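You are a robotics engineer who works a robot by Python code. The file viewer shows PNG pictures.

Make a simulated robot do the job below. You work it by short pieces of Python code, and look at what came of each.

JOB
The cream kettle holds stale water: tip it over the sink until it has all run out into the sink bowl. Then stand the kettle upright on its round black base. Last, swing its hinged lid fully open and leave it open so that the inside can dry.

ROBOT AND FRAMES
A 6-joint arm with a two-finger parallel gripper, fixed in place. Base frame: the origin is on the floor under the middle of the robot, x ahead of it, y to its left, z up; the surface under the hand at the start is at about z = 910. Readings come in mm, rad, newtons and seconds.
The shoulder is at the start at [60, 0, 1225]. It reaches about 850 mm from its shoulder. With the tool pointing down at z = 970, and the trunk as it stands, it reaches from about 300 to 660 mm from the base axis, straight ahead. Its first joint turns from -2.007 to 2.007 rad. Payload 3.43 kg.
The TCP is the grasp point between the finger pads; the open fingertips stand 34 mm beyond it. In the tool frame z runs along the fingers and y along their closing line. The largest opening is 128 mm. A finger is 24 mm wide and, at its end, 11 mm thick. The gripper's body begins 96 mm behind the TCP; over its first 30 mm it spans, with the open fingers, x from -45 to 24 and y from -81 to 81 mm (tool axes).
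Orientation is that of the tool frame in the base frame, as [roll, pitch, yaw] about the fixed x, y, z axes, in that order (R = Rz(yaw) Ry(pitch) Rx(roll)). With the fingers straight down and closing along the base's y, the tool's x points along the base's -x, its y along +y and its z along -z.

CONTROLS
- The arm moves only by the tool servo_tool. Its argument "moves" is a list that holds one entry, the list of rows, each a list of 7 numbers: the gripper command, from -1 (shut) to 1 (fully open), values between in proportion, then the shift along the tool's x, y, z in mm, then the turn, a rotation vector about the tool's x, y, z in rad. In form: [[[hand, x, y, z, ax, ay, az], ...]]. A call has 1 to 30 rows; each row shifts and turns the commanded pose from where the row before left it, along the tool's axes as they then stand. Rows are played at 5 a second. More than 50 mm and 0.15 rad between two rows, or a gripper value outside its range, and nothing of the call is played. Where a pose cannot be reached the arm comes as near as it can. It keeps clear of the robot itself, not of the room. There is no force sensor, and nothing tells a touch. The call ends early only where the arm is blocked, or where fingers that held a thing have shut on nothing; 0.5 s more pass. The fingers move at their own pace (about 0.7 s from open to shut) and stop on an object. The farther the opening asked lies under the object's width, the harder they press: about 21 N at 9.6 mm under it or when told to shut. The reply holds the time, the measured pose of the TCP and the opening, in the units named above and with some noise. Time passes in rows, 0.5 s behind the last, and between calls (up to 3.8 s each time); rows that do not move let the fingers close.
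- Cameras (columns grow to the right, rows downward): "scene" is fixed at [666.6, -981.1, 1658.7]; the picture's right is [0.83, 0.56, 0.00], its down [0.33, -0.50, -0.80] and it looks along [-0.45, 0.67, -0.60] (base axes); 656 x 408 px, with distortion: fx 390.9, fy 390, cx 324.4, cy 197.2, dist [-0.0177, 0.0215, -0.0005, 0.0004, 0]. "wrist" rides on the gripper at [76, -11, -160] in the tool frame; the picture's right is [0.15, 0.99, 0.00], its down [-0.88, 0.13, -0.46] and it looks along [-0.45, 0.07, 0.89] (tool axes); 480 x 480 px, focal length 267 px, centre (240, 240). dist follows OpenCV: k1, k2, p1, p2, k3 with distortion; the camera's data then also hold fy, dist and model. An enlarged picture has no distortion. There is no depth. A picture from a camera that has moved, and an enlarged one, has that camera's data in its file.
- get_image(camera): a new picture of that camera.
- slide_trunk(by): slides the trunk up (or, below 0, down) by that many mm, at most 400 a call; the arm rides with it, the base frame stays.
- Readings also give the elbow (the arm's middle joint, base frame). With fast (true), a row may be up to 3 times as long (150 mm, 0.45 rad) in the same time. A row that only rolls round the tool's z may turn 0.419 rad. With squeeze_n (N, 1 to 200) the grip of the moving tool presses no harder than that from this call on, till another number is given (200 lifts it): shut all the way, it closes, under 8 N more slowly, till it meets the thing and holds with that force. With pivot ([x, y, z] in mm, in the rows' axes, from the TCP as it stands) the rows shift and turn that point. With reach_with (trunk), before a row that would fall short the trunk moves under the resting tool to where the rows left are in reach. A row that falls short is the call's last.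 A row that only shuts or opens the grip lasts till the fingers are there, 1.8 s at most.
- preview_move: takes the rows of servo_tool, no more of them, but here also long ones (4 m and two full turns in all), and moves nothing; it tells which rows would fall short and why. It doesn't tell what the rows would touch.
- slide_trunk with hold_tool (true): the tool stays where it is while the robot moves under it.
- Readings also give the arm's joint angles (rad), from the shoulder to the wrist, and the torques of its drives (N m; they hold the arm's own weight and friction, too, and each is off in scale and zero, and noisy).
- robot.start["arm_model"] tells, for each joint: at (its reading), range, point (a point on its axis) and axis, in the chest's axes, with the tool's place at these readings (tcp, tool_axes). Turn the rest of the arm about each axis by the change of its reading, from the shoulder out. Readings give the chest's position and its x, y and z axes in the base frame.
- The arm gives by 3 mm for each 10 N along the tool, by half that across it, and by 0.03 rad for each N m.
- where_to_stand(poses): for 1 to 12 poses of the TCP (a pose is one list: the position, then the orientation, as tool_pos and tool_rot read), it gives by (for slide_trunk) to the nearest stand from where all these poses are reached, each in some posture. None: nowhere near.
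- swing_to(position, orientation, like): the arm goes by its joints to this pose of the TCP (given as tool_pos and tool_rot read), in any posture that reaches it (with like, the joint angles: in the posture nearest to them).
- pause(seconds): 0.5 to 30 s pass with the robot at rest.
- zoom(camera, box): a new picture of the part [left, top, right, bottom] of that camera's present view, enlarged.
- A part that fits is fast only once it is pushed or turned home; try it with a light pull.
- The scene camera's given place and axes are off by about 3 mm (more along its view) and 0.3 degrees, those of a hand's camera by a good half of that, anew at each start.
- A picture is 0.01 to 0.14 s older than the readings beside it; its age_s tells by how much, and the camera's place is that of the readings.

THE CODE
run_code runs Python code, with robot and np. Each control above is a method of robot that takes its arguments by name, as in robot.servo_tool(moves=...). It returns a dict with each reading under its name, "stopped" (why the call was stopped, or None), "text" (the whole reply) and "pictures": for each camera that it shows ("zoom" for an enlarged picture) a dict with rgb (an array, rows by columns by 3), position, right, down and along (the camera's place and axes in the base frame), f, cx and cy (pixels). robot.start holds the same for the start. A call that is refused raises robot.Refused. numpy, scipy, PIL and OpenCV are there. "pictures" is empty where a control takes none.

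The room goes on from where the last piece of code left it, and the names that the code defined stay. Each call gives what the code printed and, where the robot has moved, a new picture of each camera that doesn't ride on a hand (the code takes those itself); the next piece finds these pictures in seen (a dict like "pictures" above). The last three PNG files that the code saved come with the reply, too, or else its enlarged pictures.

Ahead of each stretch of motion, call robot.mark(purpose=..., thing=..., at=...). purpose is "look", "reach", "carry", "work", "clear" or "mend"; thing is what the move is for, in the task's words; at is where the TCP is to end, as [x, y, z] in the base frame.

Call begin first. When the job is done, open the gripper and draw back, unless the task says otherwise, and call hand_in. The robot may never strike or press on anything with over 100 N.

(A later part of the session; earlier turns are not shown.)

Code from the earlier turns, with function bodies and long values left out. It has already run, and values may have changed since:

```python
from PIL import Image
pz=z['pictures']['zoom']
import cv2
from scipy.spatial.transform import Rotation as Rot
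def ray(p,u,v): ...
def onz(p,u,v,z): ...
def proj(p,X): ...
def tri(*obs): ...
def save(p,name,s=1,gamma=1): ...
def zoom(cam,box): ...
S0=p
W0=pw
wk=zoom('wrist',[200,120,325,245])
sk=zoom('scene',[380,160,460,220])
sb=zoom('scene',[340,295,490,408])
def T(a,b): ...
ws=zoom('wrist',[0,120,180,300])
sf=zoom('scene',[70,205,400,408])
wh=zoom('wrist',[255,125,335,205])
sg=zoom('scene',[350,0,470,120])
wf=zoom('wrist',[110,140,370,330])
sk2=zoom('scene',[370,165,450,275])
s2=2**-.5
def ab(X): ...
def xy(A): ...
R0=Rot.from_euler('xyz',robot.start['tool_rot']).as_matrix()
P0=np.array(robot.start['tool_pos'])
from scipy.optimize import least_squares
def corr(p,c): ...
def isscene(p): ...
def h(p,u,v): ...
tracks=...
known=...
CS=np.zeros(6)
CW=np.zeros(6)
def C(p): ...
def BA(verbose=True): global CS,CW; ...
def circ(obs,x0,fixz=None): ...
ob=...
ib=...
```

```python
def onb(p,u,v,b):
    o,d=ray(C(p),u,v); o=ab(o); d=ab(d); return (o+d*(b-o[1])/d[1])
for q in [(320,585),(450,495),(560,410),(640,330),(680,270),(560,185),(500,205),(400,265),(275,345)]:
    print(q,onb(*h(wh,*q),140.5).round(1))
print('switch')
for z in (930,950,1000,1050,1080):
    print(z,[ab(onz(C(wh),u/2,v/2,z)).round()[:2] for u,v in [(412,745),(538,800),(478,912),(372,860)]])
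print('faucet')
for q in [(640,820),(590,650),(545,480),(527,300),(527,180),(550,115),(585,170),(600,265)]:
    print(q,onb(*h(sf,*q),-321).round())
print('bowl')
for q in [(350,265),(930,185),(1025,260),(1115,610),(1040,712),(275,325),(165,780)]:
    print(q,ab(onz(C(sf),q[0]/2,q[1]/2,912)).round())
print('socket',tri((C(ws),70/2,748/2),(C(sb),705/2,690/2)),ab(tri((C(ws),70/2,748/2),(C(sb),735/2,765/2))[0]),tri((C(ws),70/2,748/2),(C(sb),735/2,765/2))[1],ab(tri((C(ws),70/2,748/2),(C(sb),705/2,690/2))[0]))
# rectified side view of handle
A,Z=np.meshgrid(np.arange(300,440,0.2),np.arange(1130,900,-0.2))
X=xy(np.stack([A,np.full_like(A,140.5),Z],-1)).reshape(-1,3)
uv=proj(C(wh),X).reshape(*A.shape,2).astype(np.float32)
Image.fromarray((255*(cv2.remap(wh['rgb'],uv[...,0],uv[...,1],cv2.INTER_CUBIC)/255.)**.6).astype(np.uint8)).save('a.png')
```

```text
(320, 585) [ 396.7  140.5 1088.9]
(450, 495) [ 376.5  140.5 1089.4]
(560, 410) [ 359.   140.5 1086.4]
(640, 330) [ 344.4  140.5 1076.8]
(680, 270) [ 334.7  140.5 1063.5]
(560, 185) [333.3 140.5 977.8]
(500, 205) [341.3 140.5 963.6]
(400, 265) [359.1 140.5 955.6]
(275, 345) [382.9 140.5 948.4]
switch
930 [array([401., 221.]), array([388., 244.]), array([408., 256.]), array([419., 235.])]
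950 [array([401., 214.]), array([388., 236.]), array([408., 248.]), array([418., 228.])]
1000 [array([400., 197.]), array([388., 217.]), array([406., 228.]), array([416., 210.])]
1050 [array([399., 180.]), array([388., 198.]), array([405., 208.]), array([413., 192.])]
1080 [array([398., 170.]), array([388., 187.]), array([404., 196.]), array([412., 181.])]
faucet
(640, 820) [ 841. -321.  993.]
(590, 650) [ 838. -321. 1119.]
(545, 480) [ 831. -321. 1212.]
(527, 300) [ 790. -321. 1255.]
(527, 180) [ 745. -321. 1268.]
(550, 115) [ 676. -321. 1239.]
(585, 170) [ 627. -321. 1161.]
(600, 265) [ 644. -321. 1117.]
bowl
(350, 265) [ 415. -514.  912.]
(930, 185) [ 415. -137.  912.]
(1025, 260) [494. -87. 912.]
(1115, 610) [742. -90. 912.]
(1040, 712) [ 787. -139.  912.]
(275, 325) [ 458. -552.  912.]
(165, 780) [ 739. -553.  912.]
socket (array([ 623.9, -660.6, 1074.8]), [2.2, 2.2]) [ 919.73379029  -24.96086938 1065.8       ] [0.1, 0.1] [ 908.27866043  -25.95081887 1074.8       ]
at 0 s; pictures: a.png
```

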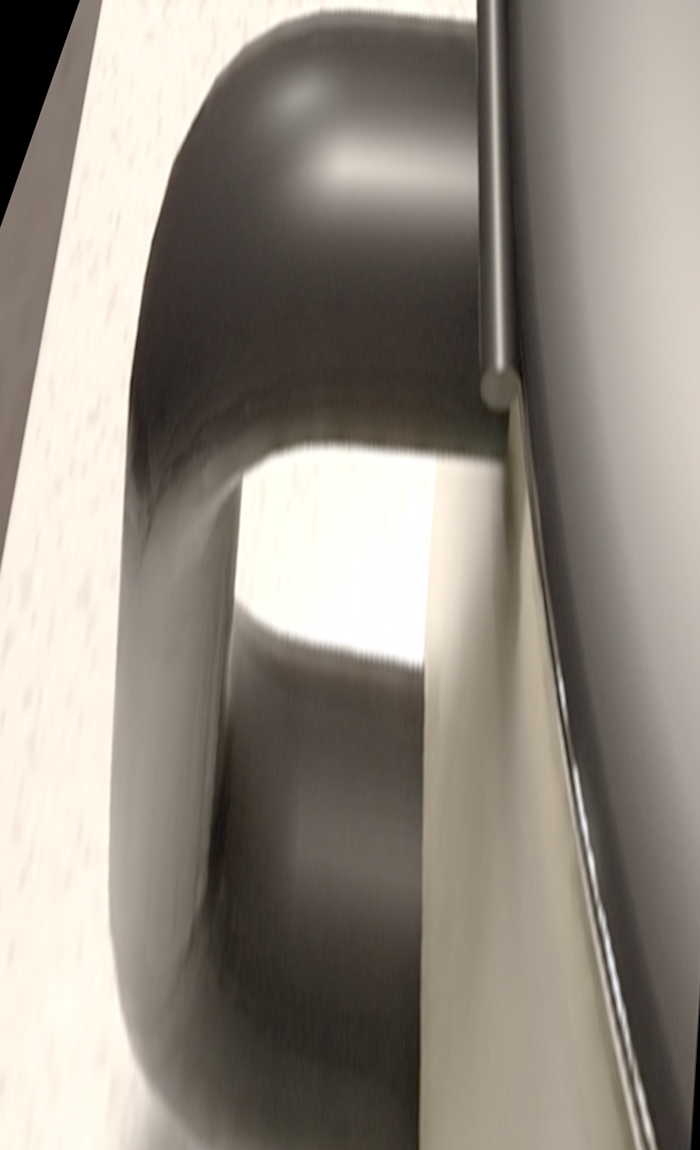

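```python
AM=robot.start['arm_model']; q0=np.array(AM['at']); rng=np.array(AM['range'])
def fk(q,cz=1224.6):
    R=np.eye(3);t=np.zeros(3);pts=[]
    for i in range(7):
        pt=np.array(AM['point'][i]);ax=np.array(AM['axis'][i]); pts.append(R@pt+t+[0,0,cz])
        if i==2: continue
        Ri=Rot.from_rotvec(ax/np.linalg.norm(ax)*(q[i]-q0[i])).as_matrix()
        t=t+R@(pt-Ri@pt);R=R@Ri
    return R@np.array(AM['tcp'])+t+[0,0,cz],R@np.array(AM['tool_axes']).T,np.array(pts)
idx=[0,1,3,4,5,6]
def ik(P,R,q,cz=1224.6):
    def r(x):
        qq=np.zeros(7);qq[idx]=x;p,Rr,_=fk(qq,cz)
        return np.r_[p-P,300*Rot.from_matrix(Rr.T@R).as_rotvec()]
    s=least_squares(r,np.array(q)[idx]);qq=np.zeros(7);qq[idx]=s.x;return qq,np.linalg.norm(s.fun)
D=np.pi/180
def Rz(a): return Rot.from_euler('z',a*D).as_matrix()
def Ry(a): return Rot.from_euler('y',a*D).as_matrix()
RD=np.diag([-1.,1,-1])
TH=3.
def Rk(az,phi): return Rz(az)@Ry(phi)
def Rt(az,phi): return Rk(az,phi)@Ry(-TH)@RD
SP=np.array([201,0,95.])
G=xy([339,140.5,1008])
qg,e=ik(G,Rt(-45,0),q0);print('grasp',(qg/D).round(),e)
qb,e=ik(xy([756.5-121,57.7,1020]),Rt(-45,0),qg);print('base',(qb/D).round(),e)
qb,e=ik(xy([756.5-121,57.7,1060]),Rt(-45,0),qg);print('base',(qb/D).round(),e)
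for cz in (1224.6,1120):
 for az,sp in [(-170,(540,-200)),(-180,(550,-200)),(-190,(560,-195)),(-200,(560,-190)),(25,(500,-260)),(45,(510,-250))]:
    q=qg.copy(); q[6]=1.5 if az<0 else -1.5; q[0]=1.2
    print(cz,az,sp)
    for phi in (30,45,60,75,90,105,115,125):
        S=xy([*sp,max(945,945+193*np.cos(phi*D))]); P=S-Rk(az,phi)@SP
        q,e=ik(P,Rt(az,phi),np.r_[q[:3],max(q[3],.5),q[4:]],cz)
        if phi in(30,45,90,125): print('   ',phi,(q/D).round(),round(e,1),ab(fk(q,cz)[2][5]).round())
```

```text
grasp [ 26.  16.   0. 133.  -2.  28.  21.] 1.8471582097733985e-11
base [43. 63.  0. 44. -0. 70.  2.] 2.28095728113496e-13
base [43. 61.  0. 41. -0. 75.  2.] 1.966625736750339e-13
1224.6 -170 (540, -200)
    30 [ 60.  60.   0.  34.  26.  78. 106.] 0.0 [ 602. -112. 1354.]
    45 [67. 53.  0. 50. 43. 72. 91.] 0.0 [ 564. -166. 1343.]
    90 [87. 67.  0. 60. 83. 94. 53.] 0.0 [ 451. -327. 1159.]
    125 [ 97.  98.   0.  22. 113. 118.  71.] 0.0 [ 396. -405. 1031.]
1224.6 -180 (550, -200)
    30 [ 61.  71.   0.  13.  24.  81. 119.] 12.7 [ 611. -119. 1350.]
    45 [ 67.  59.   0.  38.  41.  69. 103.] 0.0 [ 579. -171. 1343.]
    90 [87. 62.  0. 69. 90. 85. 49.] 0.0 [ 440. -310. 1159.]
    125 [ 97.  83.   0.  53. 109. 117.  50.] 0.0 [ 373. -377. 1031.]
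1224.6 -190 (560, -195)
    30 [ 61.  72.   0.  13.  21.  74. 127.] 30.6 [ 611. -122. 1344.]
    45 [ 66.  69.   0.  20.  36.  69. 117.] 0.0 [ 594. -171. 1343.]
    90 [85. 58.  0. 77. 99. 77. 44.] 0.0 [ 432. -284. 1159.]
    125 [ 96.  76.   0.  71. 112. 114.  37.] 0.0 [ 355. -339. 1031.]
1224.6 -200 (560, -190)
    30 [ 62.  72.   0.  13.  18.  70. 136.] 40.0 [ 610. -129. 1340.]
    45 [ 66.  72.   0.  13.  32.  66. 128.] 2.2 [ 595. -171. 1342.]
    90 [ 83.  54.   0.  87. 109.  71.  37.] 0.0 [ 419. -256. 1159.]
    125 [ 94.  70.   0.  86. 117. 113.  25.] 0.0 [ 333. -296. 1031.]
1224.6 25 (500, -260)
    30 [  89.   62.    0.   31.  -25.   77. -110.] 0.0 [ 463. -361. 1354.]
    45 [ 83.  52.   0.  51. -43.  68. -94.] 0.0 [ 486. -299. 1343.]
    90 [ 62.  63.   0.  67. -86.  90. -50.] 0.0 [ 553. -114. 1159.]
    125 [  52.   87.    0.   45. -108.  120.  -57.] 0.0 [ 586.  -25. 1031.]
1224.6 45 (510, -250)
    30 [  86.   72.    0.   13.  -21.   75. -129.] 19.1 [ 491. -342. 1348.]
    45 [  81.   58.    0.   41.  -39.   60. -112.] 0.0 [ 510. -291. 1343.]
    90 [  61.   55.    0.   84. -101.   77.  -40.] 0.0 [ 510.  -94. 1159.]
    125 [  50.   73.    0.   79. -111.  115.  -32.] 0.0 [ 510.    0. 1031.]
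1120 -170 (540, -200)
    30 [ 60.  61.   0.  13.  26.  93. 114.] 16.6 [ 582. -107. 1347.]
    45 [ 67.  62.   0.  13.  41.  93. 110.] 0.0 [ 564. -166. 1343.]
    90 [87. 55.  0. 61. 84. 95. 63.] 0.0 [ 451. -327. 1159.]
    125 [ 97.  75.   0.  47. 111. 119.  68.] 0.0 [ 396. -405. 1031.]
1120 -180 (550, -200)
    30 [ 61.  62.   0.  13.  24.  86. 122.] 35.6 [ 584. -112. 1339.]
    45 [ 67.  62.   0.  13.  38.  85. 117.] 11.6 [ 566. -166. 1338.]
    90 [87. 51.  0. 70. 89. 86. 60.] 0.0 [ 440. -310. 1159.]
    125 [ 97.  66.   0.  66. 111. 115.  55.] 0.0 [ 373. -377. 1031.]
1120 -190 (560, -195)
    30 [ 61.  63.   0.  13.  21.  80. 131.] 52.7 [ 586. -115. 1330.]
    45 [ 66.  63.   0.  13.  35.  77. 125.] 21.5 [ 570. -161. 1332.]
    90 [85. 46.  0. 78. 96. 76. 55.] 0.0 [ 432. -284. 1159.]
    125 [ 96.  59.   0.  81. 115. 112.  43.] 0.0 [ 355. -339. 1031.]
1120 -200 (560, -190)
    30 [ 62.  64.   0.  13.  18.  75. 139.] 61.5 [ 586. -122. 1324.]
    45 [ 66.  63.   0.  13.  30.  71. 133.] 24.4 [ 571. -161. 1330.]
    90 [ 83.  41.   0.  87. 105.  68.  49.] 0.0 [ 419. -256. 1159.]
    125 [ 94.  53.   0.  96. 120. 109.  32.] 0.0 [ 333. -296. 1031.]
1120 25 (500, -260)
    30 [  89.   61.    0.   13.  -25.   91. -118.] 18.6 [ 447. -345. 1346.]
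    45 [  83.   57.    0.   22.  -40.   87. -110.] 0.0 [ 486. -299. 1343.]
    90 [ 62.  51.   0.  68. -86.  91. -60.] 0.0 [ 553. -114. 1159.]
    125 [  52.   69.    0.   60. -110.  119.  -60.] 0.0 [ 586.  -25. 1031.]
1120 45 (510, -250)
    30 [  86.   62.    0.   13.  -20.   81. -132.] 41.7 [ 471. -325. 1335.]
    45 [  81.   62.    0.   13.  -34.   78. -127.] 9.4 [ 501. -285. 1338.]
    90 [ 61.  42.   0.  85. -98.  75. -52.] 0.0 [ 510.  -94. 1159.]
    125 [  50.   56.    0.   89. -114.  113.  -39.] 0.0 [ 510.    0. 1031.]
at 0 s; pictures: none, as the robot has not moved
```

```python
from scipy.spatial.transform import Slerp
CMD=[P0.copy(),R0.copy(),1.0]; LAST=robot.start
def rows_for(poses,start=None):
    P,R=(start or CMD)[:2];rows=[]
    for Pn,Rn,g in poses:
        rows.append([float(g)]+[float(v) for v in R.T@(Pn-P)]+[float(v) for v in Rot.from_matrix(R.T@Rn).as_rotvec()]);P,R=Pn,Rn
    return rows
def meas(r=None):
    r=r or LAST; return np.array(r['tool_pos']),Rot.from_euler('xyz',r['tool_rot']).as_matrix()
def play(poses,**kw):
    global LAST,CMD
    LAST=robot.servo_tool(moves=[rows_for(poses)],**kw); CMD=list(poses[-1])
    P,R=meas(); print('t',LAST['time'],'stop',LAST['stopped'],'ab',ab(P).round(1),'err',ab(P-CMD[0]).round(1),(Rot.from_matrix(CMD[1].T@R).as_rotvec()/D).round(2),'w',LAST['gripper_width'],'\n q',(np.array(LAST['joint angles'])/D).round(1),'tau',LAST['joint torques'],'chest',LAST['chest position'])
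    return LAST
def ss(t): return t*t*(3-2*t)
def line(P,R,g,n,start=None):
    Pa,Ra,ga=start or CMD; sl=Slerp([0,1],Rot.from_matrix([Ra,R]))
    return [(Pa+(P-Pa)*ss(t),sl(ss(t)).as_matrix(),ga+(g-ga)*ss(t)) for t in np.arange(1,n+1)/n]
def gw(w): return w/64-1
Rg=Rt(-45,0); PG=G-Rg[:,2]*150
ps=line(PG,Rg,gw(56),11)
print(robot.preview_move(moves=[rows_for(ps+[(G,Rg,gw(56))])])['text'])
robot.mark(purpose='reach',thing='cream kettle',at=[float(v) for v in G])
play(ps)
W1=robot.get_image(camera='wrist')['pictures']['wrist']; save(W1,'a.png',2,.7)
w1=zoom('wrist',[150,100,360,310]); save(w1,'b.png',2,.6)
s1=zoom('scene',[350,110,450,210]); save(s1,'c.png',2,.5)
```

```text
every row is in reach
t 2.6 stop None ab [ 329.8  141.1 1156.1] err [-1.4  0.6 -1.7] [ 0.14  0.13 -0.22] w 57.3 
 q [ 25.2  -4.8   0.  123.7  -1.3  58.4  20.3] tau [1.07, -4.54, 0.73, -6.01, 0.22, -0.09, -0.03] chest [-0.8, -1.3, 1224.6]
at 3 s; pictures: scene, a.png, b.png, c.png
```

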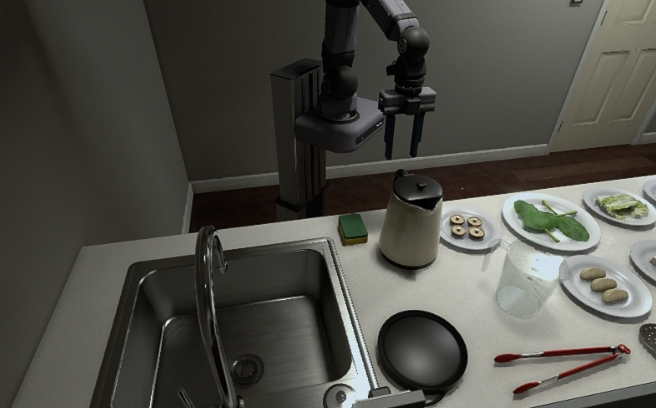

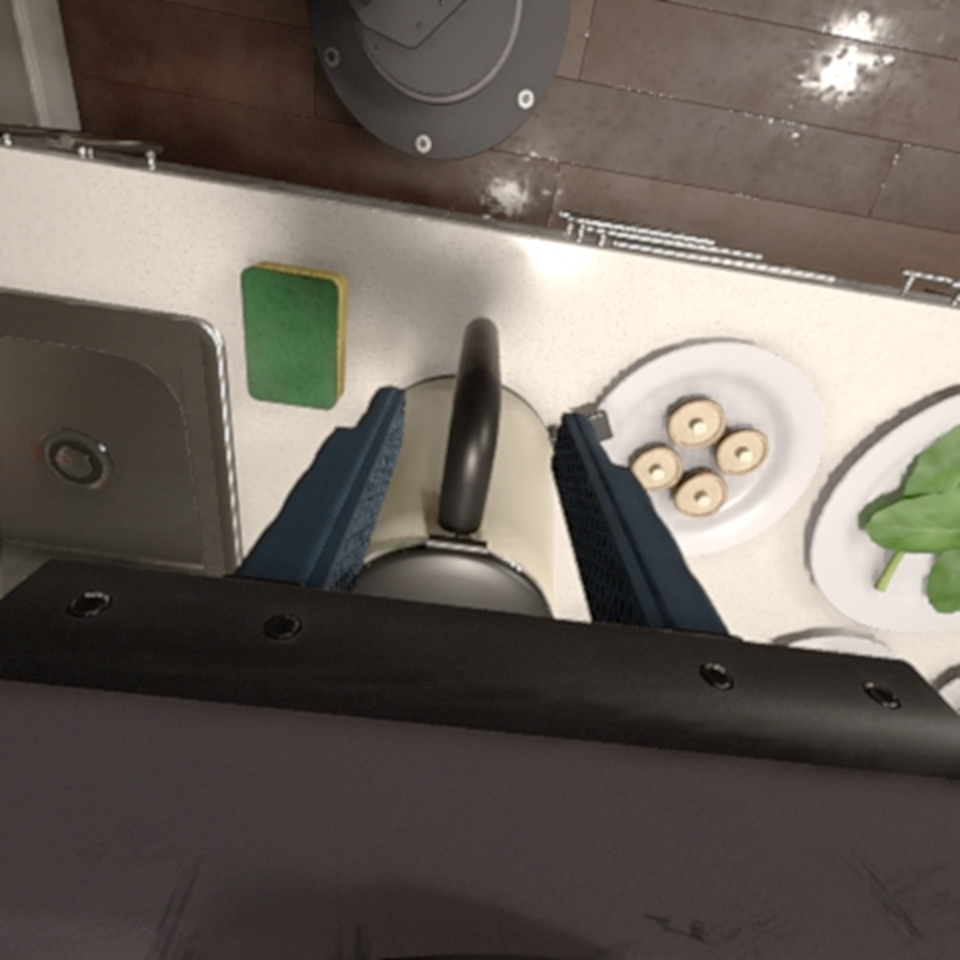

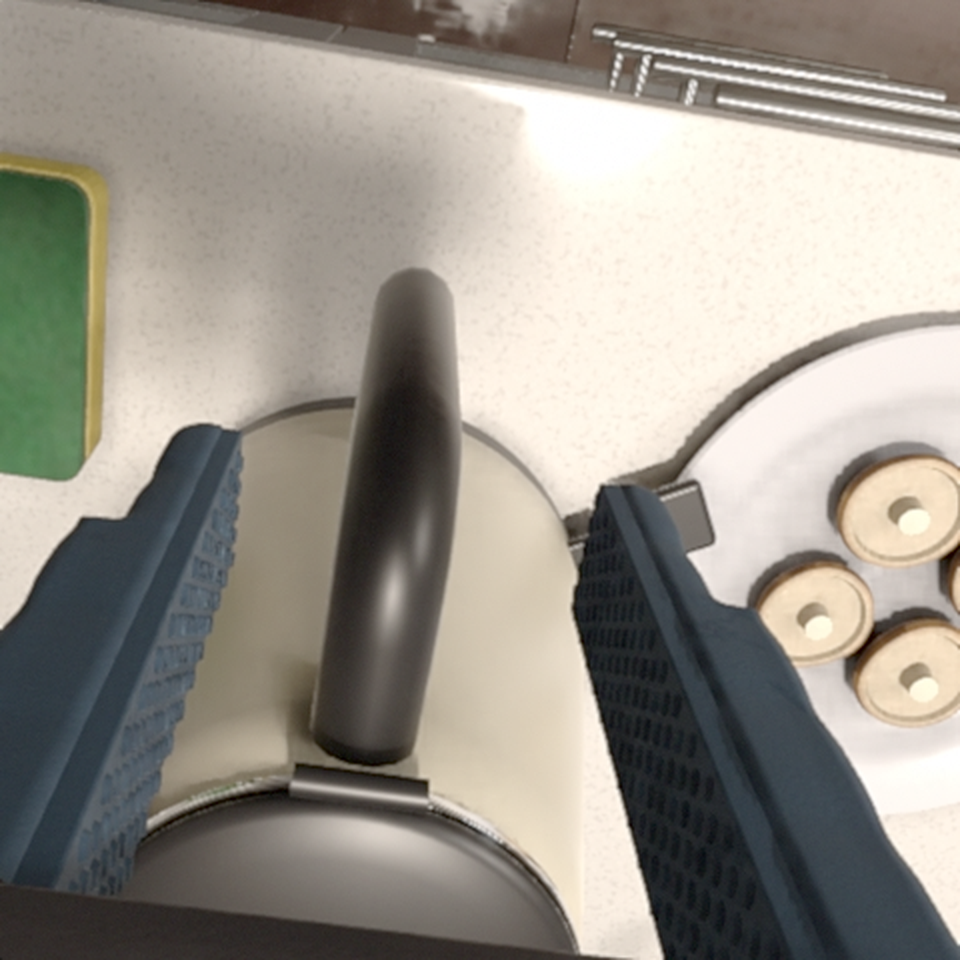

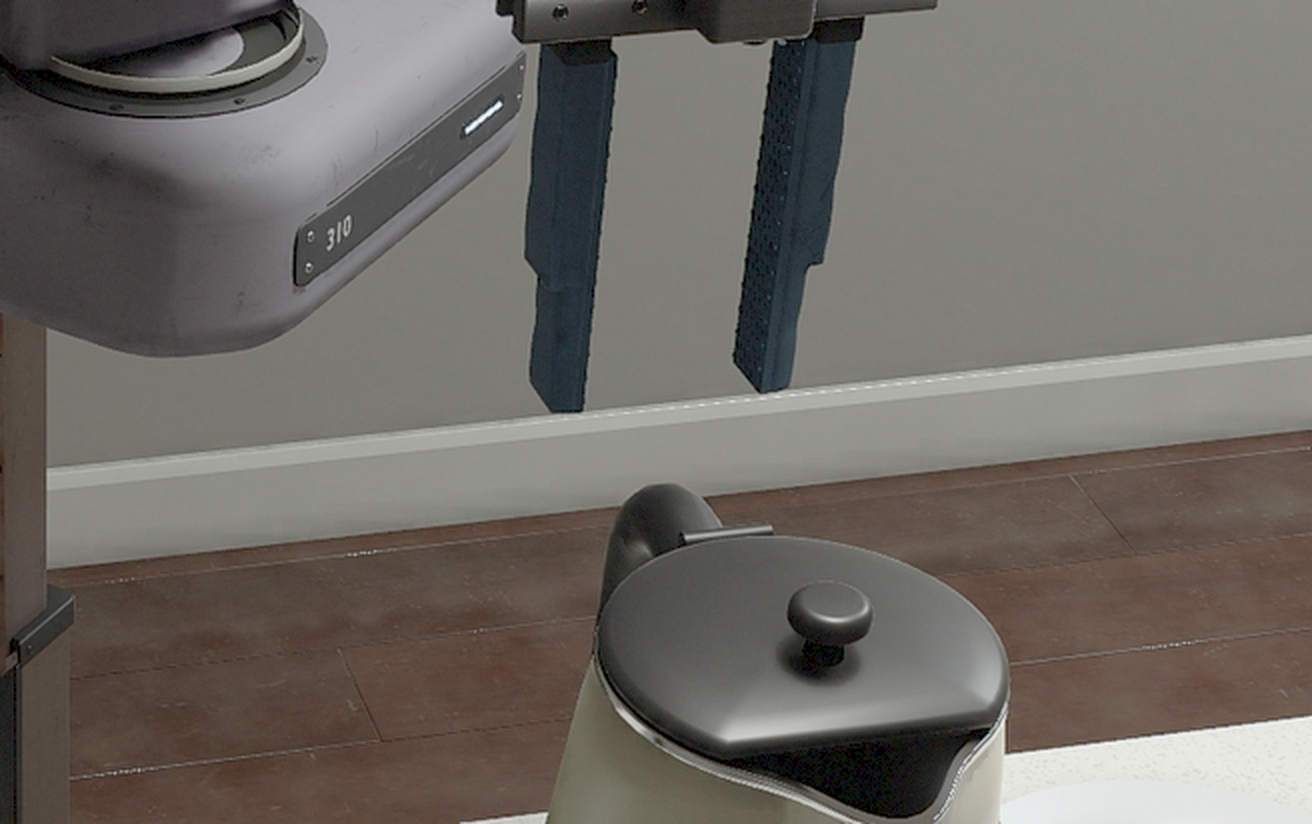

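```python
tracks['ha'].append(h(w1,294,781)); tracks['hb'].append(h(w1,428,796))
tracks['m1'].append(h(w1,818,627)); tracks['m2'].append(h(w1,913,520)); tracks['m3'].append(h(w1,923,689))
P1,R1=meas()
known+=[(P1+R1@np.array(q),h(s1,*uv)) for q,uv in [((12,29.6,34),(734,360)),((-12,29.6,34),(757,393)),((-12,-29.6,34),(584,411))]]
known+=[(P1+R1@np.array(q),h(w1,*uv)) for q,uv in [((12,29.6,34),(601,486)),((12,-29.6,34),(241,432))]]
PT=BA()
for (u1,v1),(u2,v2),z in [((314,715),(418,728),1085),((328,600),(440,612),1083),((343,490),(458,500),1065),((358,380),(459,390),1020),((373,312),(455,318),975)]:
    a=ab(onz(C(w1),u1/2,v1/2,z));b=ab(onz(C(w1),u2/2,v2/2,z));print(((a+b)/2).round(1),np.linalg.norm(a-b).round(1))
print('switch',ab(tri((C(w1),697/2,484/2),(C(wh),538/2,800/2))[0]))
print('base outer',circ(ob,[560,-510,930,85]));print('base inner',circ(ib,[560,-510,930,75]))
print('bottom',circ([h(wk,*q) for q in [(360,119),(90,400),(160,215),(520,168),(620,300)]]+[h(sk2,*q) for q in [(422,590),(660,755),(500,704),(800,723),(855,665)]]+[h(w1,*q) for q in [(340,407),(260,427),(480,440),(545,500)]],[424,-224,925,75]))
# top of handle from the scene silhouette
o,d=ray(C(sk),392/2,120/2);o=ab(o);d=ab(d)
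for a in (335,345,355,365): print((o+d*(a-o[0])/d[0]).round(1))
```

```text
[-4.2832  3.3643 -1.6303 -0.004  -0.0013  0.0006] [ 0.3758 -0.2819  2.0123  0.0005 -0.0008 -0.0022] cost 9.235674886003233
knob [ 433.1 -235.5 1134.2] [ 472.8  139.7 1134.2]
ha [ 370.6 -192.4 1108.6] [ 398.2  126.  1108.6]
hb [ 390.9 -172.3 1108.3] [ 398.3  154.6 1108.3]
la [ 426.6 -284.6 1106.7] [ 502.9  100.4 1106.7]
lb [ 483.7 -227.7 1106.7] [ 503.   181.  1106.7]
m1 [518.6 -95.4 932.6] [434.2 299.2 932.6]
m2 [499.5 -51.  933.7] [389.2 317.2 933.7]
m3 [563.1 -76.5 934.1] [452.2 344.1 934.1]
drain [ 215.4 -669.   731.9] [ 625.4 -320.7  731.9]
pop [ 492.1 -675.6  932.1] [ 825.7 -129.8  932.1]
[ 397.3  140.  1085. ] 23.2
[ 369.  140. 1083.] 23.8
[ 351.   140.5 1065. ] 25.1
[ 341.1  140.1 1020. ] 24.9
[335.9 140.3 975. ] 22.6
switch [387.7773588  242.39620459 933.6       ]
base outer (array([ 575.3, -494.8,  928.6,   89.9]), array([756.7,  56.9, 928.6]), np.float64(1.3))
base inner (array([ 575.5, -493.7,  922.4,   79.3]), array([756.1,  57.8, 922.4]), np.float64(1.3))
bottom (array([ 423.8, -226.6,  923. ,   78.2]), array([459.9, 139.4, 923. ]), np.float64(0.9))
[ 335.   145.  1086.3]
[ 345.   140.5 1093.2]
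[ 355.   136.1 1100. ]
[ 365.   131.6 1106.9]
at 3 s; pictures: none, as the robot has not moved
```

```python
G=xy([340,140.0,1010])
robot.mark(purpose='reach',thing='cream kettle',at=[float(v) for v in G])
play(line(G,Rg,gw(44),8)+[(G,Rg,gw(30)),(G,Rg,-1),(G,Rg,-1)])
Pg_m,Rg_m=meas(); TAU0=np.array(LAST['joint torques'])
W2=robot.get_image(camera='wrist')['pictures']['wrist']; save(W2,'a.png',2,.6)
s2z=zoom('scene',[350,130,470,280]); save(s2z,'c.png',2,.6)
```

```text
t 5.7 stop None ab [ 340.1  140.3 1010.5] err [0.1 0.3 0.5] [ 0.2   0.13 -0.16] w 24.2 
 q [ 25.9  15.7   0.  133.2  -2.5  28.3  21.1] tau [0.39, -5.65, 0.83, -3.86, 0.04, -0.04, 0.04] chest [-0.8, -1.4, 1224.6]
at 6 s; pictures: scene, a.png, c.png
```

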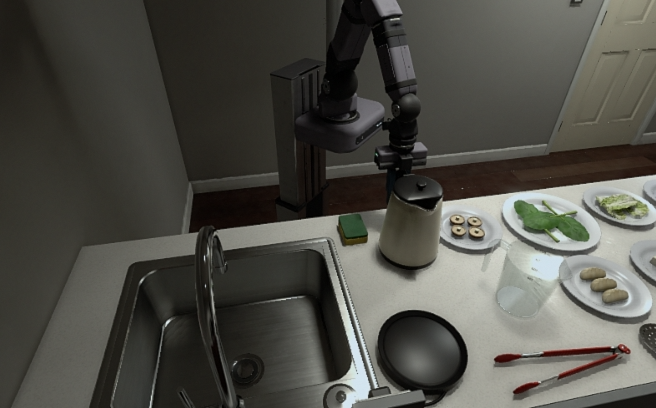

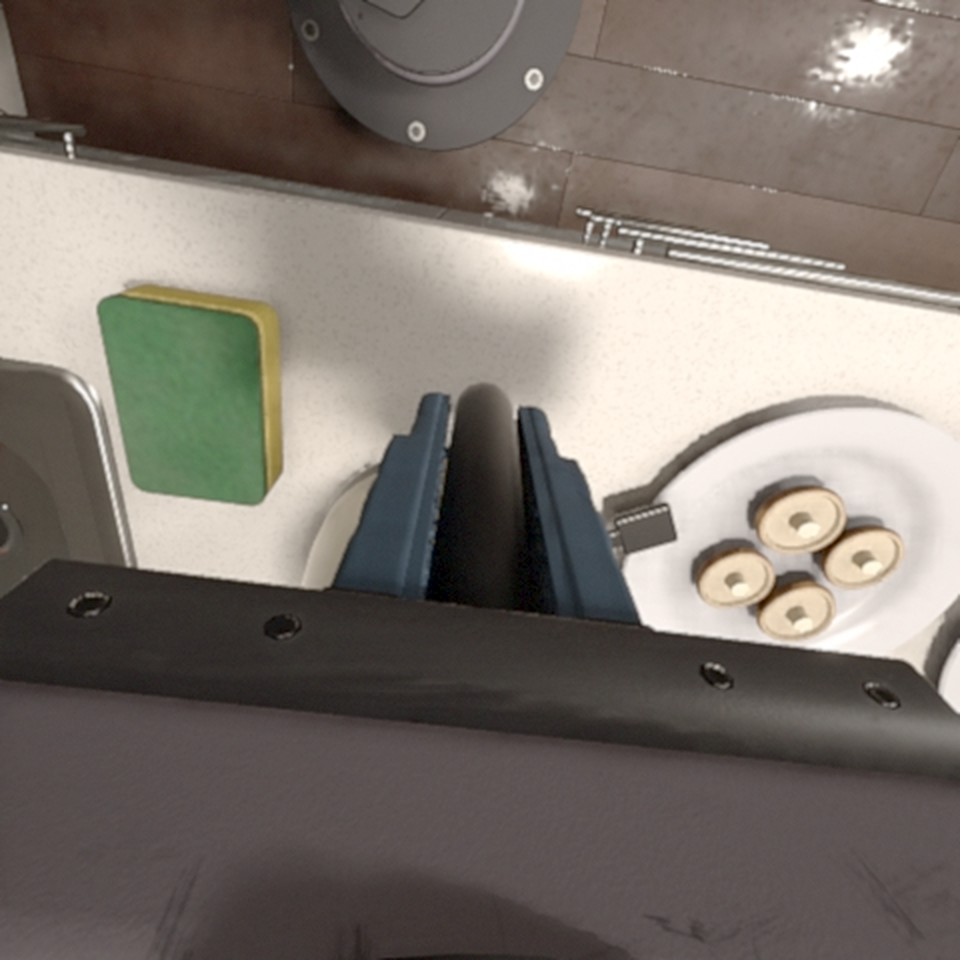

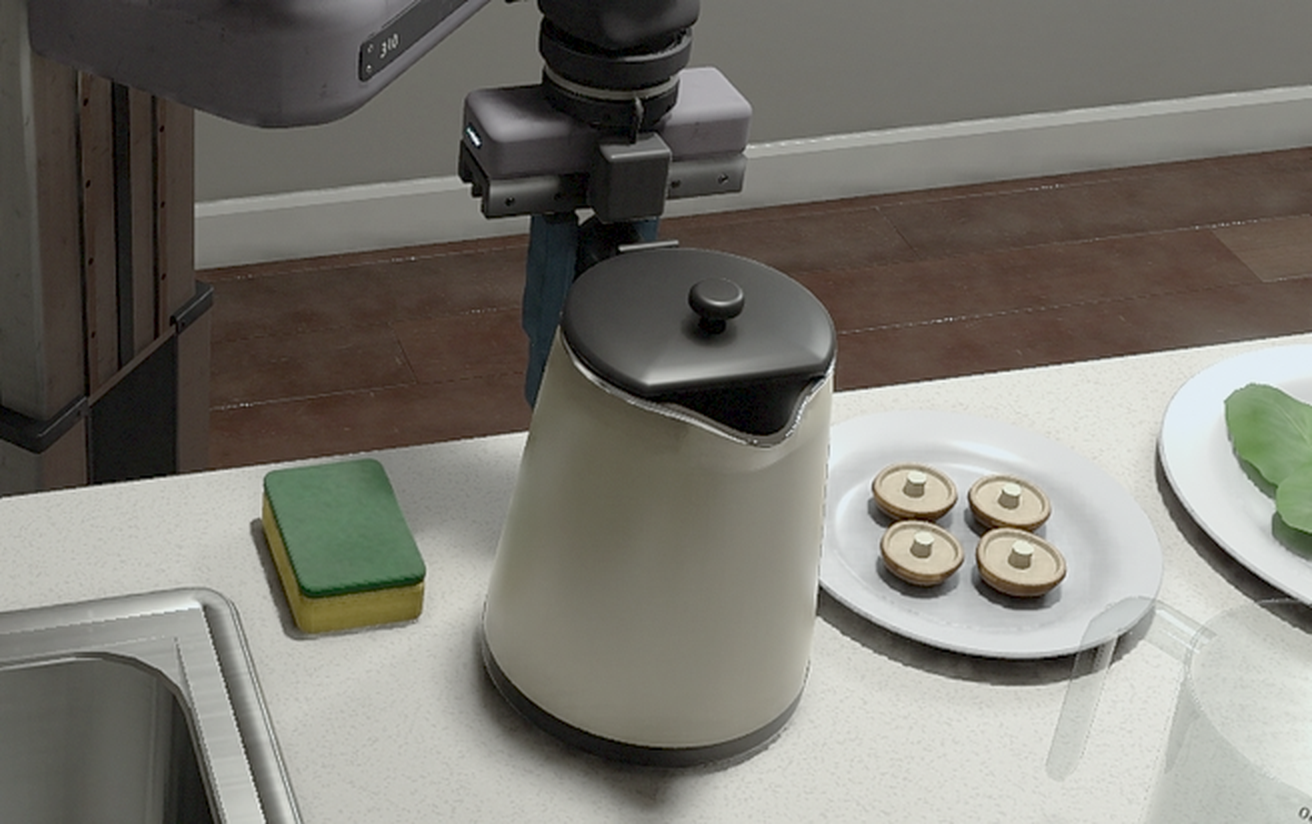

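```python
wref=zoom('wrist',[140,160,360,330])
robot.mark(purpose='carry',thing='cream kettle',at=[float(v) for v in G+[0,0,30]])
play(line(G+[0,0,30],Rg,-1,5))
w3=zoom('wrist',[140,160,360,330])
Image.fromarray((255*(np.hstack([wref['rgb'],w3['rgb']])/255.)**.6).astype(np.uint8)).resize((1600,800),Image.LANCZOS).save('a.png')
s3=zoom('scene',[350,130,470,280]); save(s3,'c.png',2,.6)
```

```text
t 7.0 stop None ab [ 341.   140.  1038.2] err [ 1.   0.  -1.8] [-0.1   0.19 -0.22] w 24.1 
 q [ 26.2  10.7   0.  132.   -1.6  34.7  20. ] tau [0.78, -7.72, 0.68, -5.83, 0.23, -0.19, 0.0] chest [0.9, -0.0, 1225.2]
at 7 s; pictures: scene, a.png, c.png
```

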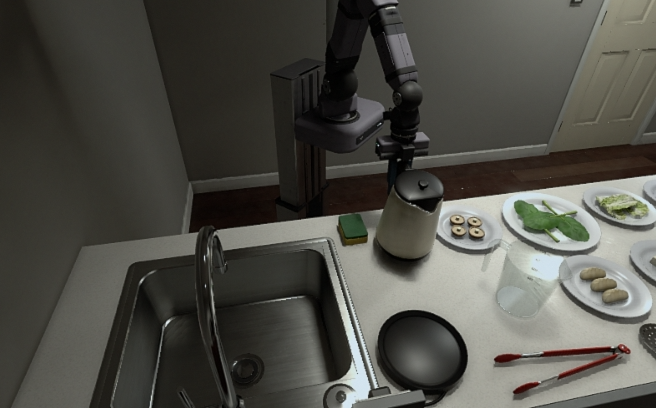

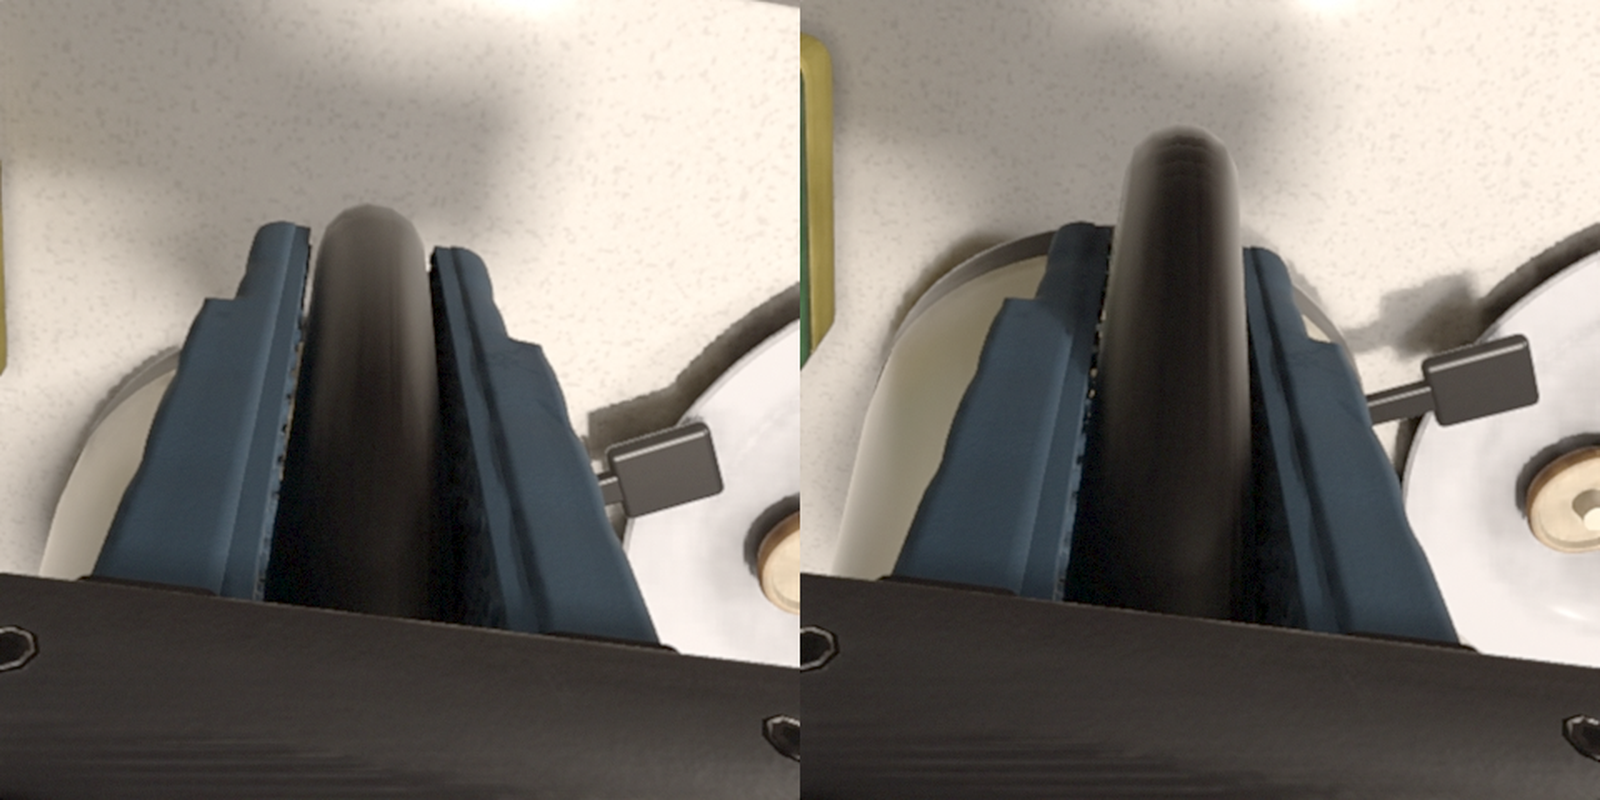

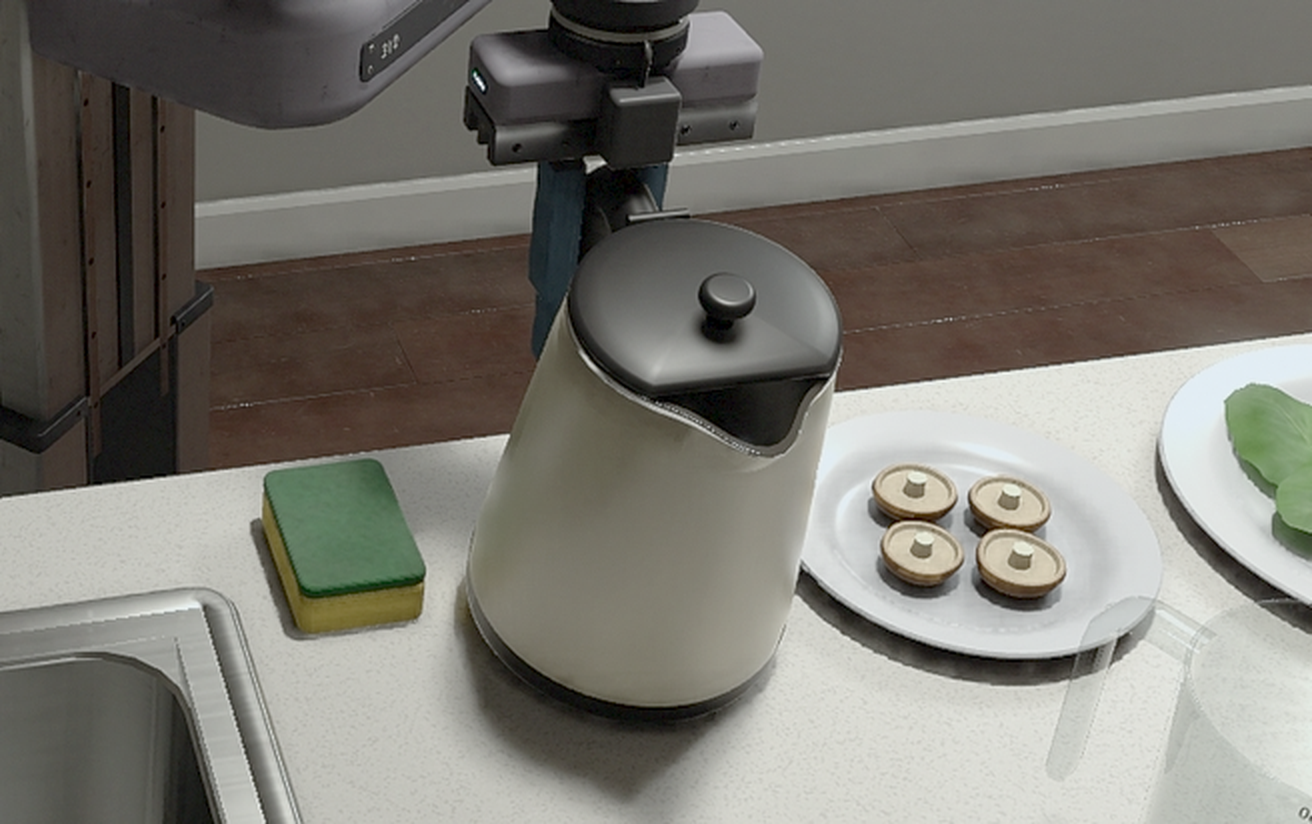

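```python
taus=np.array([robot.get_image(camera='wrist').get('joint torques',[np.nan]*7) for i in range(6)]);print(taus.mean(0).round(2),taus.std(0).round(2))
for q,t in [(q0/D,robot.start['joint torques']),([25.2,-4.8,0,123.7,-1.3,58.4,20.3],[1.07,-4.54,.73,-6.01]),([25.9,15.7,0,133.2,-2.5,28.3,21.1],TAU0),([26.2,10.7,0,132,-1.6,34.7,20],LAST['joint torques'])]:
    p_,R_,pts=fk(np.array(q)*D); rr=lambda X:round(float(np.linalg.norm(X[:2]-[60,0])))
    print(rr(pts[3]),rr(pts[5]),rr(p_),t[1],t[3])
K0=np.array([459.9,139.8,910.])
KP={n:ab(PT[n])-K0 for n in('knob','ha','hb','la','lb')}; KP['sw']=np.array([387.8,242.4,933.6])-K0
print('sw',ab(tri((C(w1),697/2,484/2),(C(wh),538/2,800/2),(C(wref),708*.6,424*.6))[0]))
def kfit(obs,x0):
    def r(x):
        R=Rot.from_euler('xyz',x[3:]*D).as_matrix()
        return np.concatenate([(proj(C(p),xy(x[:3]+R@KP[n]))[0]-[u,v])*(1000 if isscene(p) else 300)/p['f'] for n,(p,u,v) in obs])
    s=least_squares(r,x0);return s.x.round(1),np.abs(s.fun).max().round(2)
print(kfit([('knob',h(s2z,717,292)),('ha',h(s2z,620,247)),('hb',h(s2z,678,243)),('la',h(s2z,645,395)),('lb',h(s2z,826,375)),('sw',(wref,708*.6,424*.6))],np.r_[K0,0,0,0]))
print(kfit([('knob',h(s3,729,290)),('ha',h(s3,629,218)),('hb',h(s3,689,212)),('la',h(s3,652,394)),('lb',h(s3,833,373)),('sw',(w3,(1527-800)*.6,337*.6))],np.r_[K0,0,8,0]))
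W3=robot.get_image(camera='wrist')['pictures']['wrist']; save(W3,'a.png',2,.6)
print('sponge',[ab(tri((C(W1),a[0]/2,a[1]/2),(C(W2),b[0]/2,b[1]/2),(C(sk2),c[0]/2,c[1]/2))[0]).round(1) for a,b,c in [((338,281),(256,320),(279,366)),((333,406),(263,501),(340,527)),((244,269),(101,299),(124,383)),((250,396),(133,487),(178,549))]])
s4=zoom('scene',[365,125,440,205]); save(s4,'c.png',2,.5)
P3,R3=meas()
for q in [(-24,-68,-96),(-24,68,-96),(-24,-68,-160),(-24,68,-160)]: print(q,(proj(C(s4),P3+R3@np.array(q))*2).round())
```

```text
[nan nan nan nan nan nan nan] [nan nan nan nan nan nan nan]
111 395 395 -7.06 -5.61
10 292 304 -4.54 -6.01
114 301 313 -5.65 -3.86
89 301 312 -7.72 -5.83
sw [388.06020152 243.6689968  930.1       ]
(array([456.4, 138.7, 909.1,  -0.4,   0.8,  -0.5]), np.float64(0.64))
(array([429.1, 139.8, 922.2,  -0.3,  10.1,   0.1]), np.float64(0.67))
sponge [array([323.5,  41.2, 935.8]), array([415.3,  39. , 934.2]), array([324.3, -20.6, 937.7]), array([416.1, -22.8, 935.8])]
(-24, -68, -96) [[416. 370.]]
(-24, 68, -96) [[931. 313.]]
(-24, -68, -160) [[434. 134.]]
(-24, 68, -160) [[968.  80.]]
at 7 s; pictures: a.png, c.png
```

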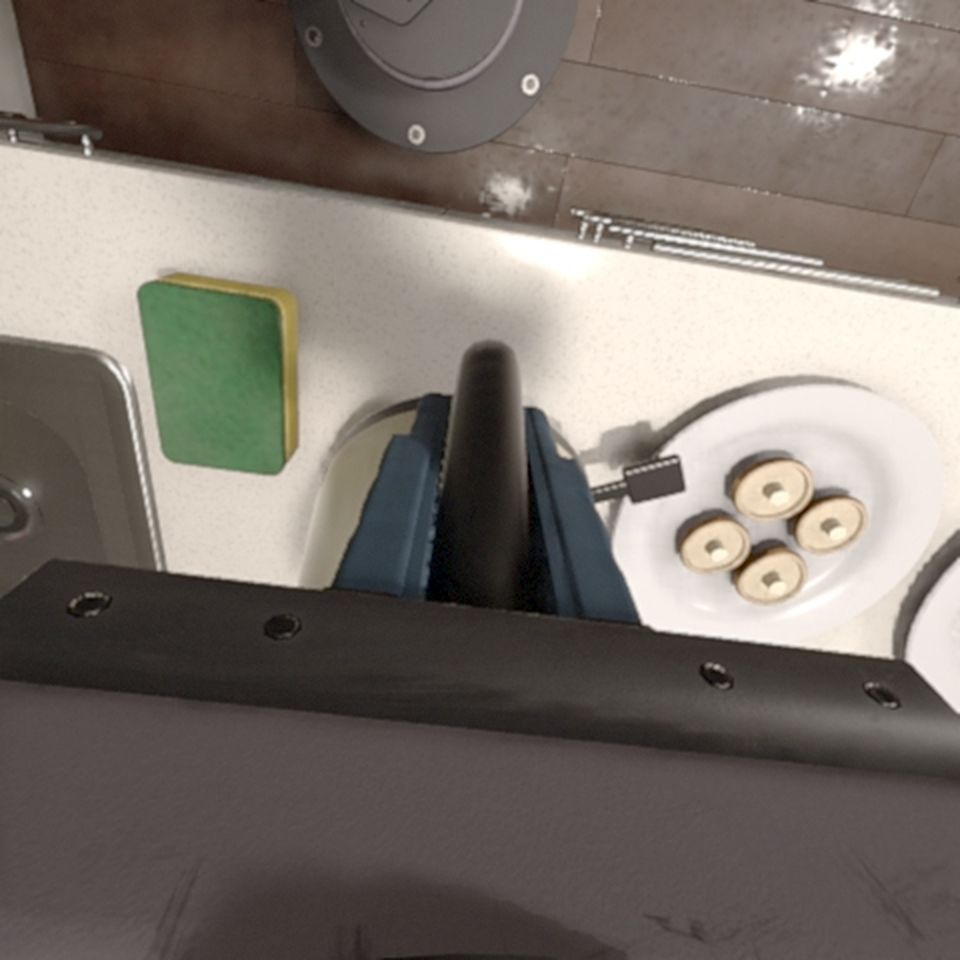

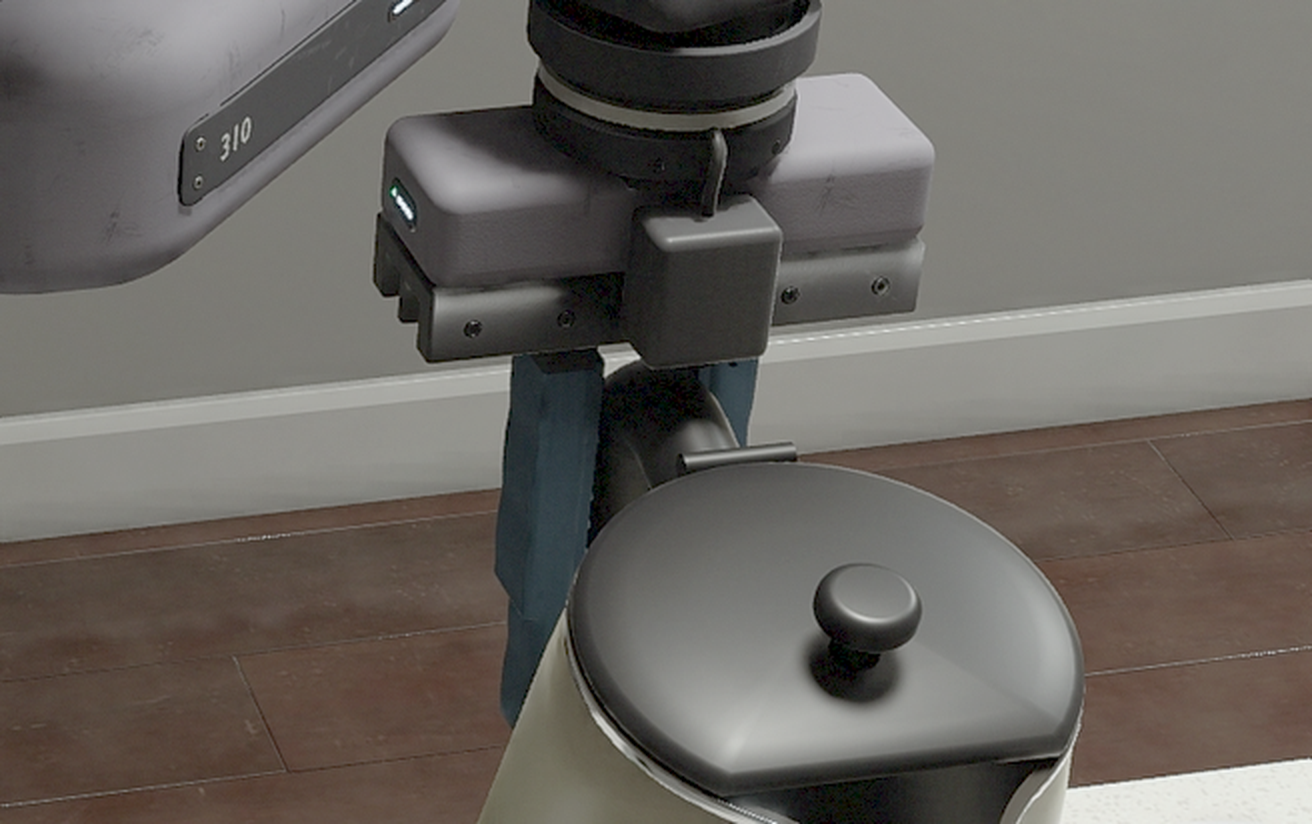

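```python
def ontool(p,u,v,P,R,x):
    o,d=ray(C(p),u,v);o=R.T@(o-P);d=R.T@d;return (o+d*(x-o[0])/d[0]).round(1)
for q in [(241,432),(200,424),(175,436),(128,518),(82,520),(40,590),(5,630),(655,495),(715,602),(752,611),(800,685),(850,750),(940,925)]:
    print(q,ontool(*h(w1,*q),P1,R1,12))
for q in [(788,389),(798,310),(806,268),(822,264),(832,200),(845,110),(856,42)]:
    print(q,ontool(*h(s1,*q),P1,R1,-11))
def Rx(a): return Rot.from_euler('x',a*D).as_matrix()
RSIDE=Rx(90)@RD; print(RSIDE.round(2))
def Rs(az,phi): return Rk(az,phi)@RSIDE
q=qg.copy()
for t in np.linspace(0,1,7):
    q,e=ik(xy([310+30*t,140-71*t,1150-132*t]),Rk(-45,0)@Rx(90*t)@RD,q);print((q/D).round(),round(e,1))
qs,e=ik(xy([340,172,1018]),Rs(-45,0),q);print('in',(qs/D).round(),e)
TK=np.array([-90,32,108.]); SPK=np.array([80,0,193.])
for az,sp in [(-120,(540,-210)),(-135,(520,-230)),(-110,(560,-200))]:
    q=qs.copy()
    for phi in (0,30,60,90,130):
        S=xy([*sp,max(945,945+193*np.cos(phi*D))]); P=S+Rk(az,phi)@(TK-SPK)
        q,e=ik(P,Rs(az,phi),q);print(az,phi,(q/D).round(),round(e,1),ab(P).round(),ab(fk(q)[2][5]).round())
for az in (-110,-90,-70,-60):
    q,e=ik(xy([756.4,57.3,922])+Rk(az,0)@TK,Rs(az,0),qs);print('base',az,(q/D).round(),round(e,1),ab(fk(q)[2][5]).round())
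    q,e=ik(xy([756.4,57.3,922])+Rk(az,0)@(TK-[0,95,0]),Rs(az,0),q);print('  out',az,(q/D).round(),round(e,1),ab(fk(q)[2][5]).round())
```

```text
(241, 432) [ 12.  -30.1  32.8]
(200, 424) [ 12.  -36.9  33.9]
(175, 436) [ 12.  -39.7  26.3]
(128, 518) [ 12.  -39.7  -8.8]
(82, 520) [ 12.  -45.1 -11.5]
(40, 590) [ 12.  -44.6 -32.9]
(5, 630) [ 12.  -45.5 -43.2]
(655, 495) [12.  38.2 30.9]
(715, 602) [12.  39.1 -9.9]
(752, 611) [ 12.   43.9 -11.2]
(800, 685) [ 12.   44.7 -31.3]
(850, 750) [ 12.   46.2 -45.4]
(940, 925) [ 12.   44.8 -74.4]
(788, 389) [-11.   39.4  34.1]
(798, 310) [-11.   39.1   5.8]
(806, 268) [-11.   39.8  -8.8]
(822, 264) [-11.   45.   -9.6]
(832, 200) [-11.   45.3 -31.5]
(845, 110) [-11.   45.4 -61.4]
(856, 42) [-11.   45.9 -83.3]
[[-1.  0.  0.]
 [ 0.  0.  1.]
 [ 0.  1. -0.]]
[ 25.  -6.   0. 126.   0.  60.  20.] 0.0
[ 41.  -5.   0. 132.  19.  54.  -7.] 0.0
[ 56.   3.   0. 134.  37.  55. -35.] 0.0
[ 67.  16.   0. 132.  47.  63. -57.] 0.0
[ 75.  32.   0. 126.  52.  72. -71.] 0.0
[ 80.  50.   0. 116.  53.  83. -78.] 0.0
[ 82.  67.   0. 104.  53.  96. -82.] 0.0
in [ 67.  65.   0. 115.  68.  90. -89.] 3.657337531487382e-13
-120 0 [ 76.  57.   0. 127. 134.  93. -93.] 0.0 [ 527.  -38. 1053.] [ 284. -102. 1053.]
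-120 30 [ 73.  41.   0. 137. 137.  88. -59.] 0.0 [ 522.  -18. 1124.] [ 279.  -83. 1124.]
-120 60 [ 77.  37.   0. 134. 132.  84. -23.] 0.0 [ 530.  -49. 1146.] [ 287. -113. 1146.]
-120 90 [ 86.  47.   0. 119. 124.  82.  12.] 0.0 [ 549. -120. 1115.] [ 306. -185. 1115.]
-120 130 [ 95.  56.   0.  91. 111.  76.  71.] 0.0 [ 582. -244. 1130.] [ 340. -309. 1130.]
-135 0 [ 67.  57.   0. 128. 158.  94. -92.] 0.0 [ 552.  -60. 1053.] [ 301.  -60. 1053.]
-135 30 [ 63.  41.   0. 136. 162.  87. -59.] 0.0 [ 552.  -40. 1124.] [ 301.  -40. 1124.]
-135 60 [ 69.  37.   0. 135. 156.  83. -27.] 0.0 [ 552.  -71. 1146.] [ 301.  -71. 1146.]
-135 90 [ 81.  45.   0. 125. 144.  82.   5.] 0.0 [ 552. -145. 1115.] [ 301. -145. 1115.]
-135 130 [ 96.  50.   0. 105. 127.  75.  60.] 0.0 [ 552. -274. 1130.] [ 301. -274. 1130.]
-110 0 [ 81.  57.   0. 122. 119.  90. -90.] 0.0 [ 517.  -32. 1053.] [ 290. -138. 1053.]
-110 30 [ 79.  42.   0. 132. 121.  87. -55.] 0.0 [ 509.  -15. 1124.] [ 281. -121. 1124.]
-110 60 [ 82.  39.   0. 128. 117.  84. -18.] 0.0 [ 522.  -43. 1146.] [ 294. -149. 1146.]
-110 90 [ 87.  50.   0. 111. 112.  83.  18.] 0.0 [ 553. -109. 1115.] [ 326. -215. 1115.]
-110 130 [ 93.  62.   0.  77. 103.  79.  80.] 0.0 [ 608. -226. 1130.] [ 380. -333. 1130.]
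base -110 [ 45.  74.   0.  76. 152.  63. -76.] 0.0 [ 520.   46. 1030.]
  out -110 [ 50.  66.   0. 100. 149.  78. -83.] 0.0 [ 434.    6. 1030.]
base -90 [ 54.  77.   0.  67. 121.  70. -60.] 0.0 [ 538.  -34. 1030.]
  out -90 [ 64.  71.   0.  84. 114.  79. -67.] 0.0 [ 471. -101. 1030.]
base -70 [ 60.  91.   0.  36.  96.  82. -38.] 0.0 [ 582. -103. 1030.]
  out -70 [ 70.  88.   0.  43.  90.  90. -41.] 0.0 [ 542. -189. 1030.]
base -60 [ 62. 101.   0.  13.  89.  90. -25.] 17.7 [ 592. -125. 1037.]
  out -60 [ 71. 101.   0.  13.  86.  97. -25.] 25.6 [ 559. -211. 1040.]
at 7 s; pictures: none, as the robot has not moved
```

```python
v0=np.array([354-506,1104-910.]); Pa=CMD[0].copy(); ps=[]
for t in np.arange(1,7)/6:
    d=9.4*D*ss(t); v=np.array([v0[0]*np.cos(d)-v0[1]*np.sin(d),v0[0]*np.sin(d)+v0[1]*np.cos(d)])-v0
    ps.append((Pa+xy([v[0],0,v[1]-2*ss(t)]),Rg,-1))
print(ab(ps[-1][0]))
robot.mark(purpose='mend',thing='cream kettle',at=[float(v) for v in ps[-1][0]])
play(ps)
w5=zoom('wrist',[140,160,360,330]); save(w5,'a.png',2,.6)
s5=zoom('scene',[350,130,470,280]); save(s5,'c.png',2,.6)
```

```text
[ 310.35579476  140.         1010.56945309]
t 8.6 stop None ab [ 309.8  138.5 1010.1] err [-0.6 -1.5 -0.5] [-0.06 -0.38 -0.39] w 24.2 
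 q [ 24.2  11.3   0.  139.7  -2.6  25.8  22.9] tau [1.04, -5.79, 0.5, -5.67, 0.16, -0.27, 0.02] chest [0.7, 0.3, 1225.1]
at 9 s; pictures: scene, a.png, c.png
```

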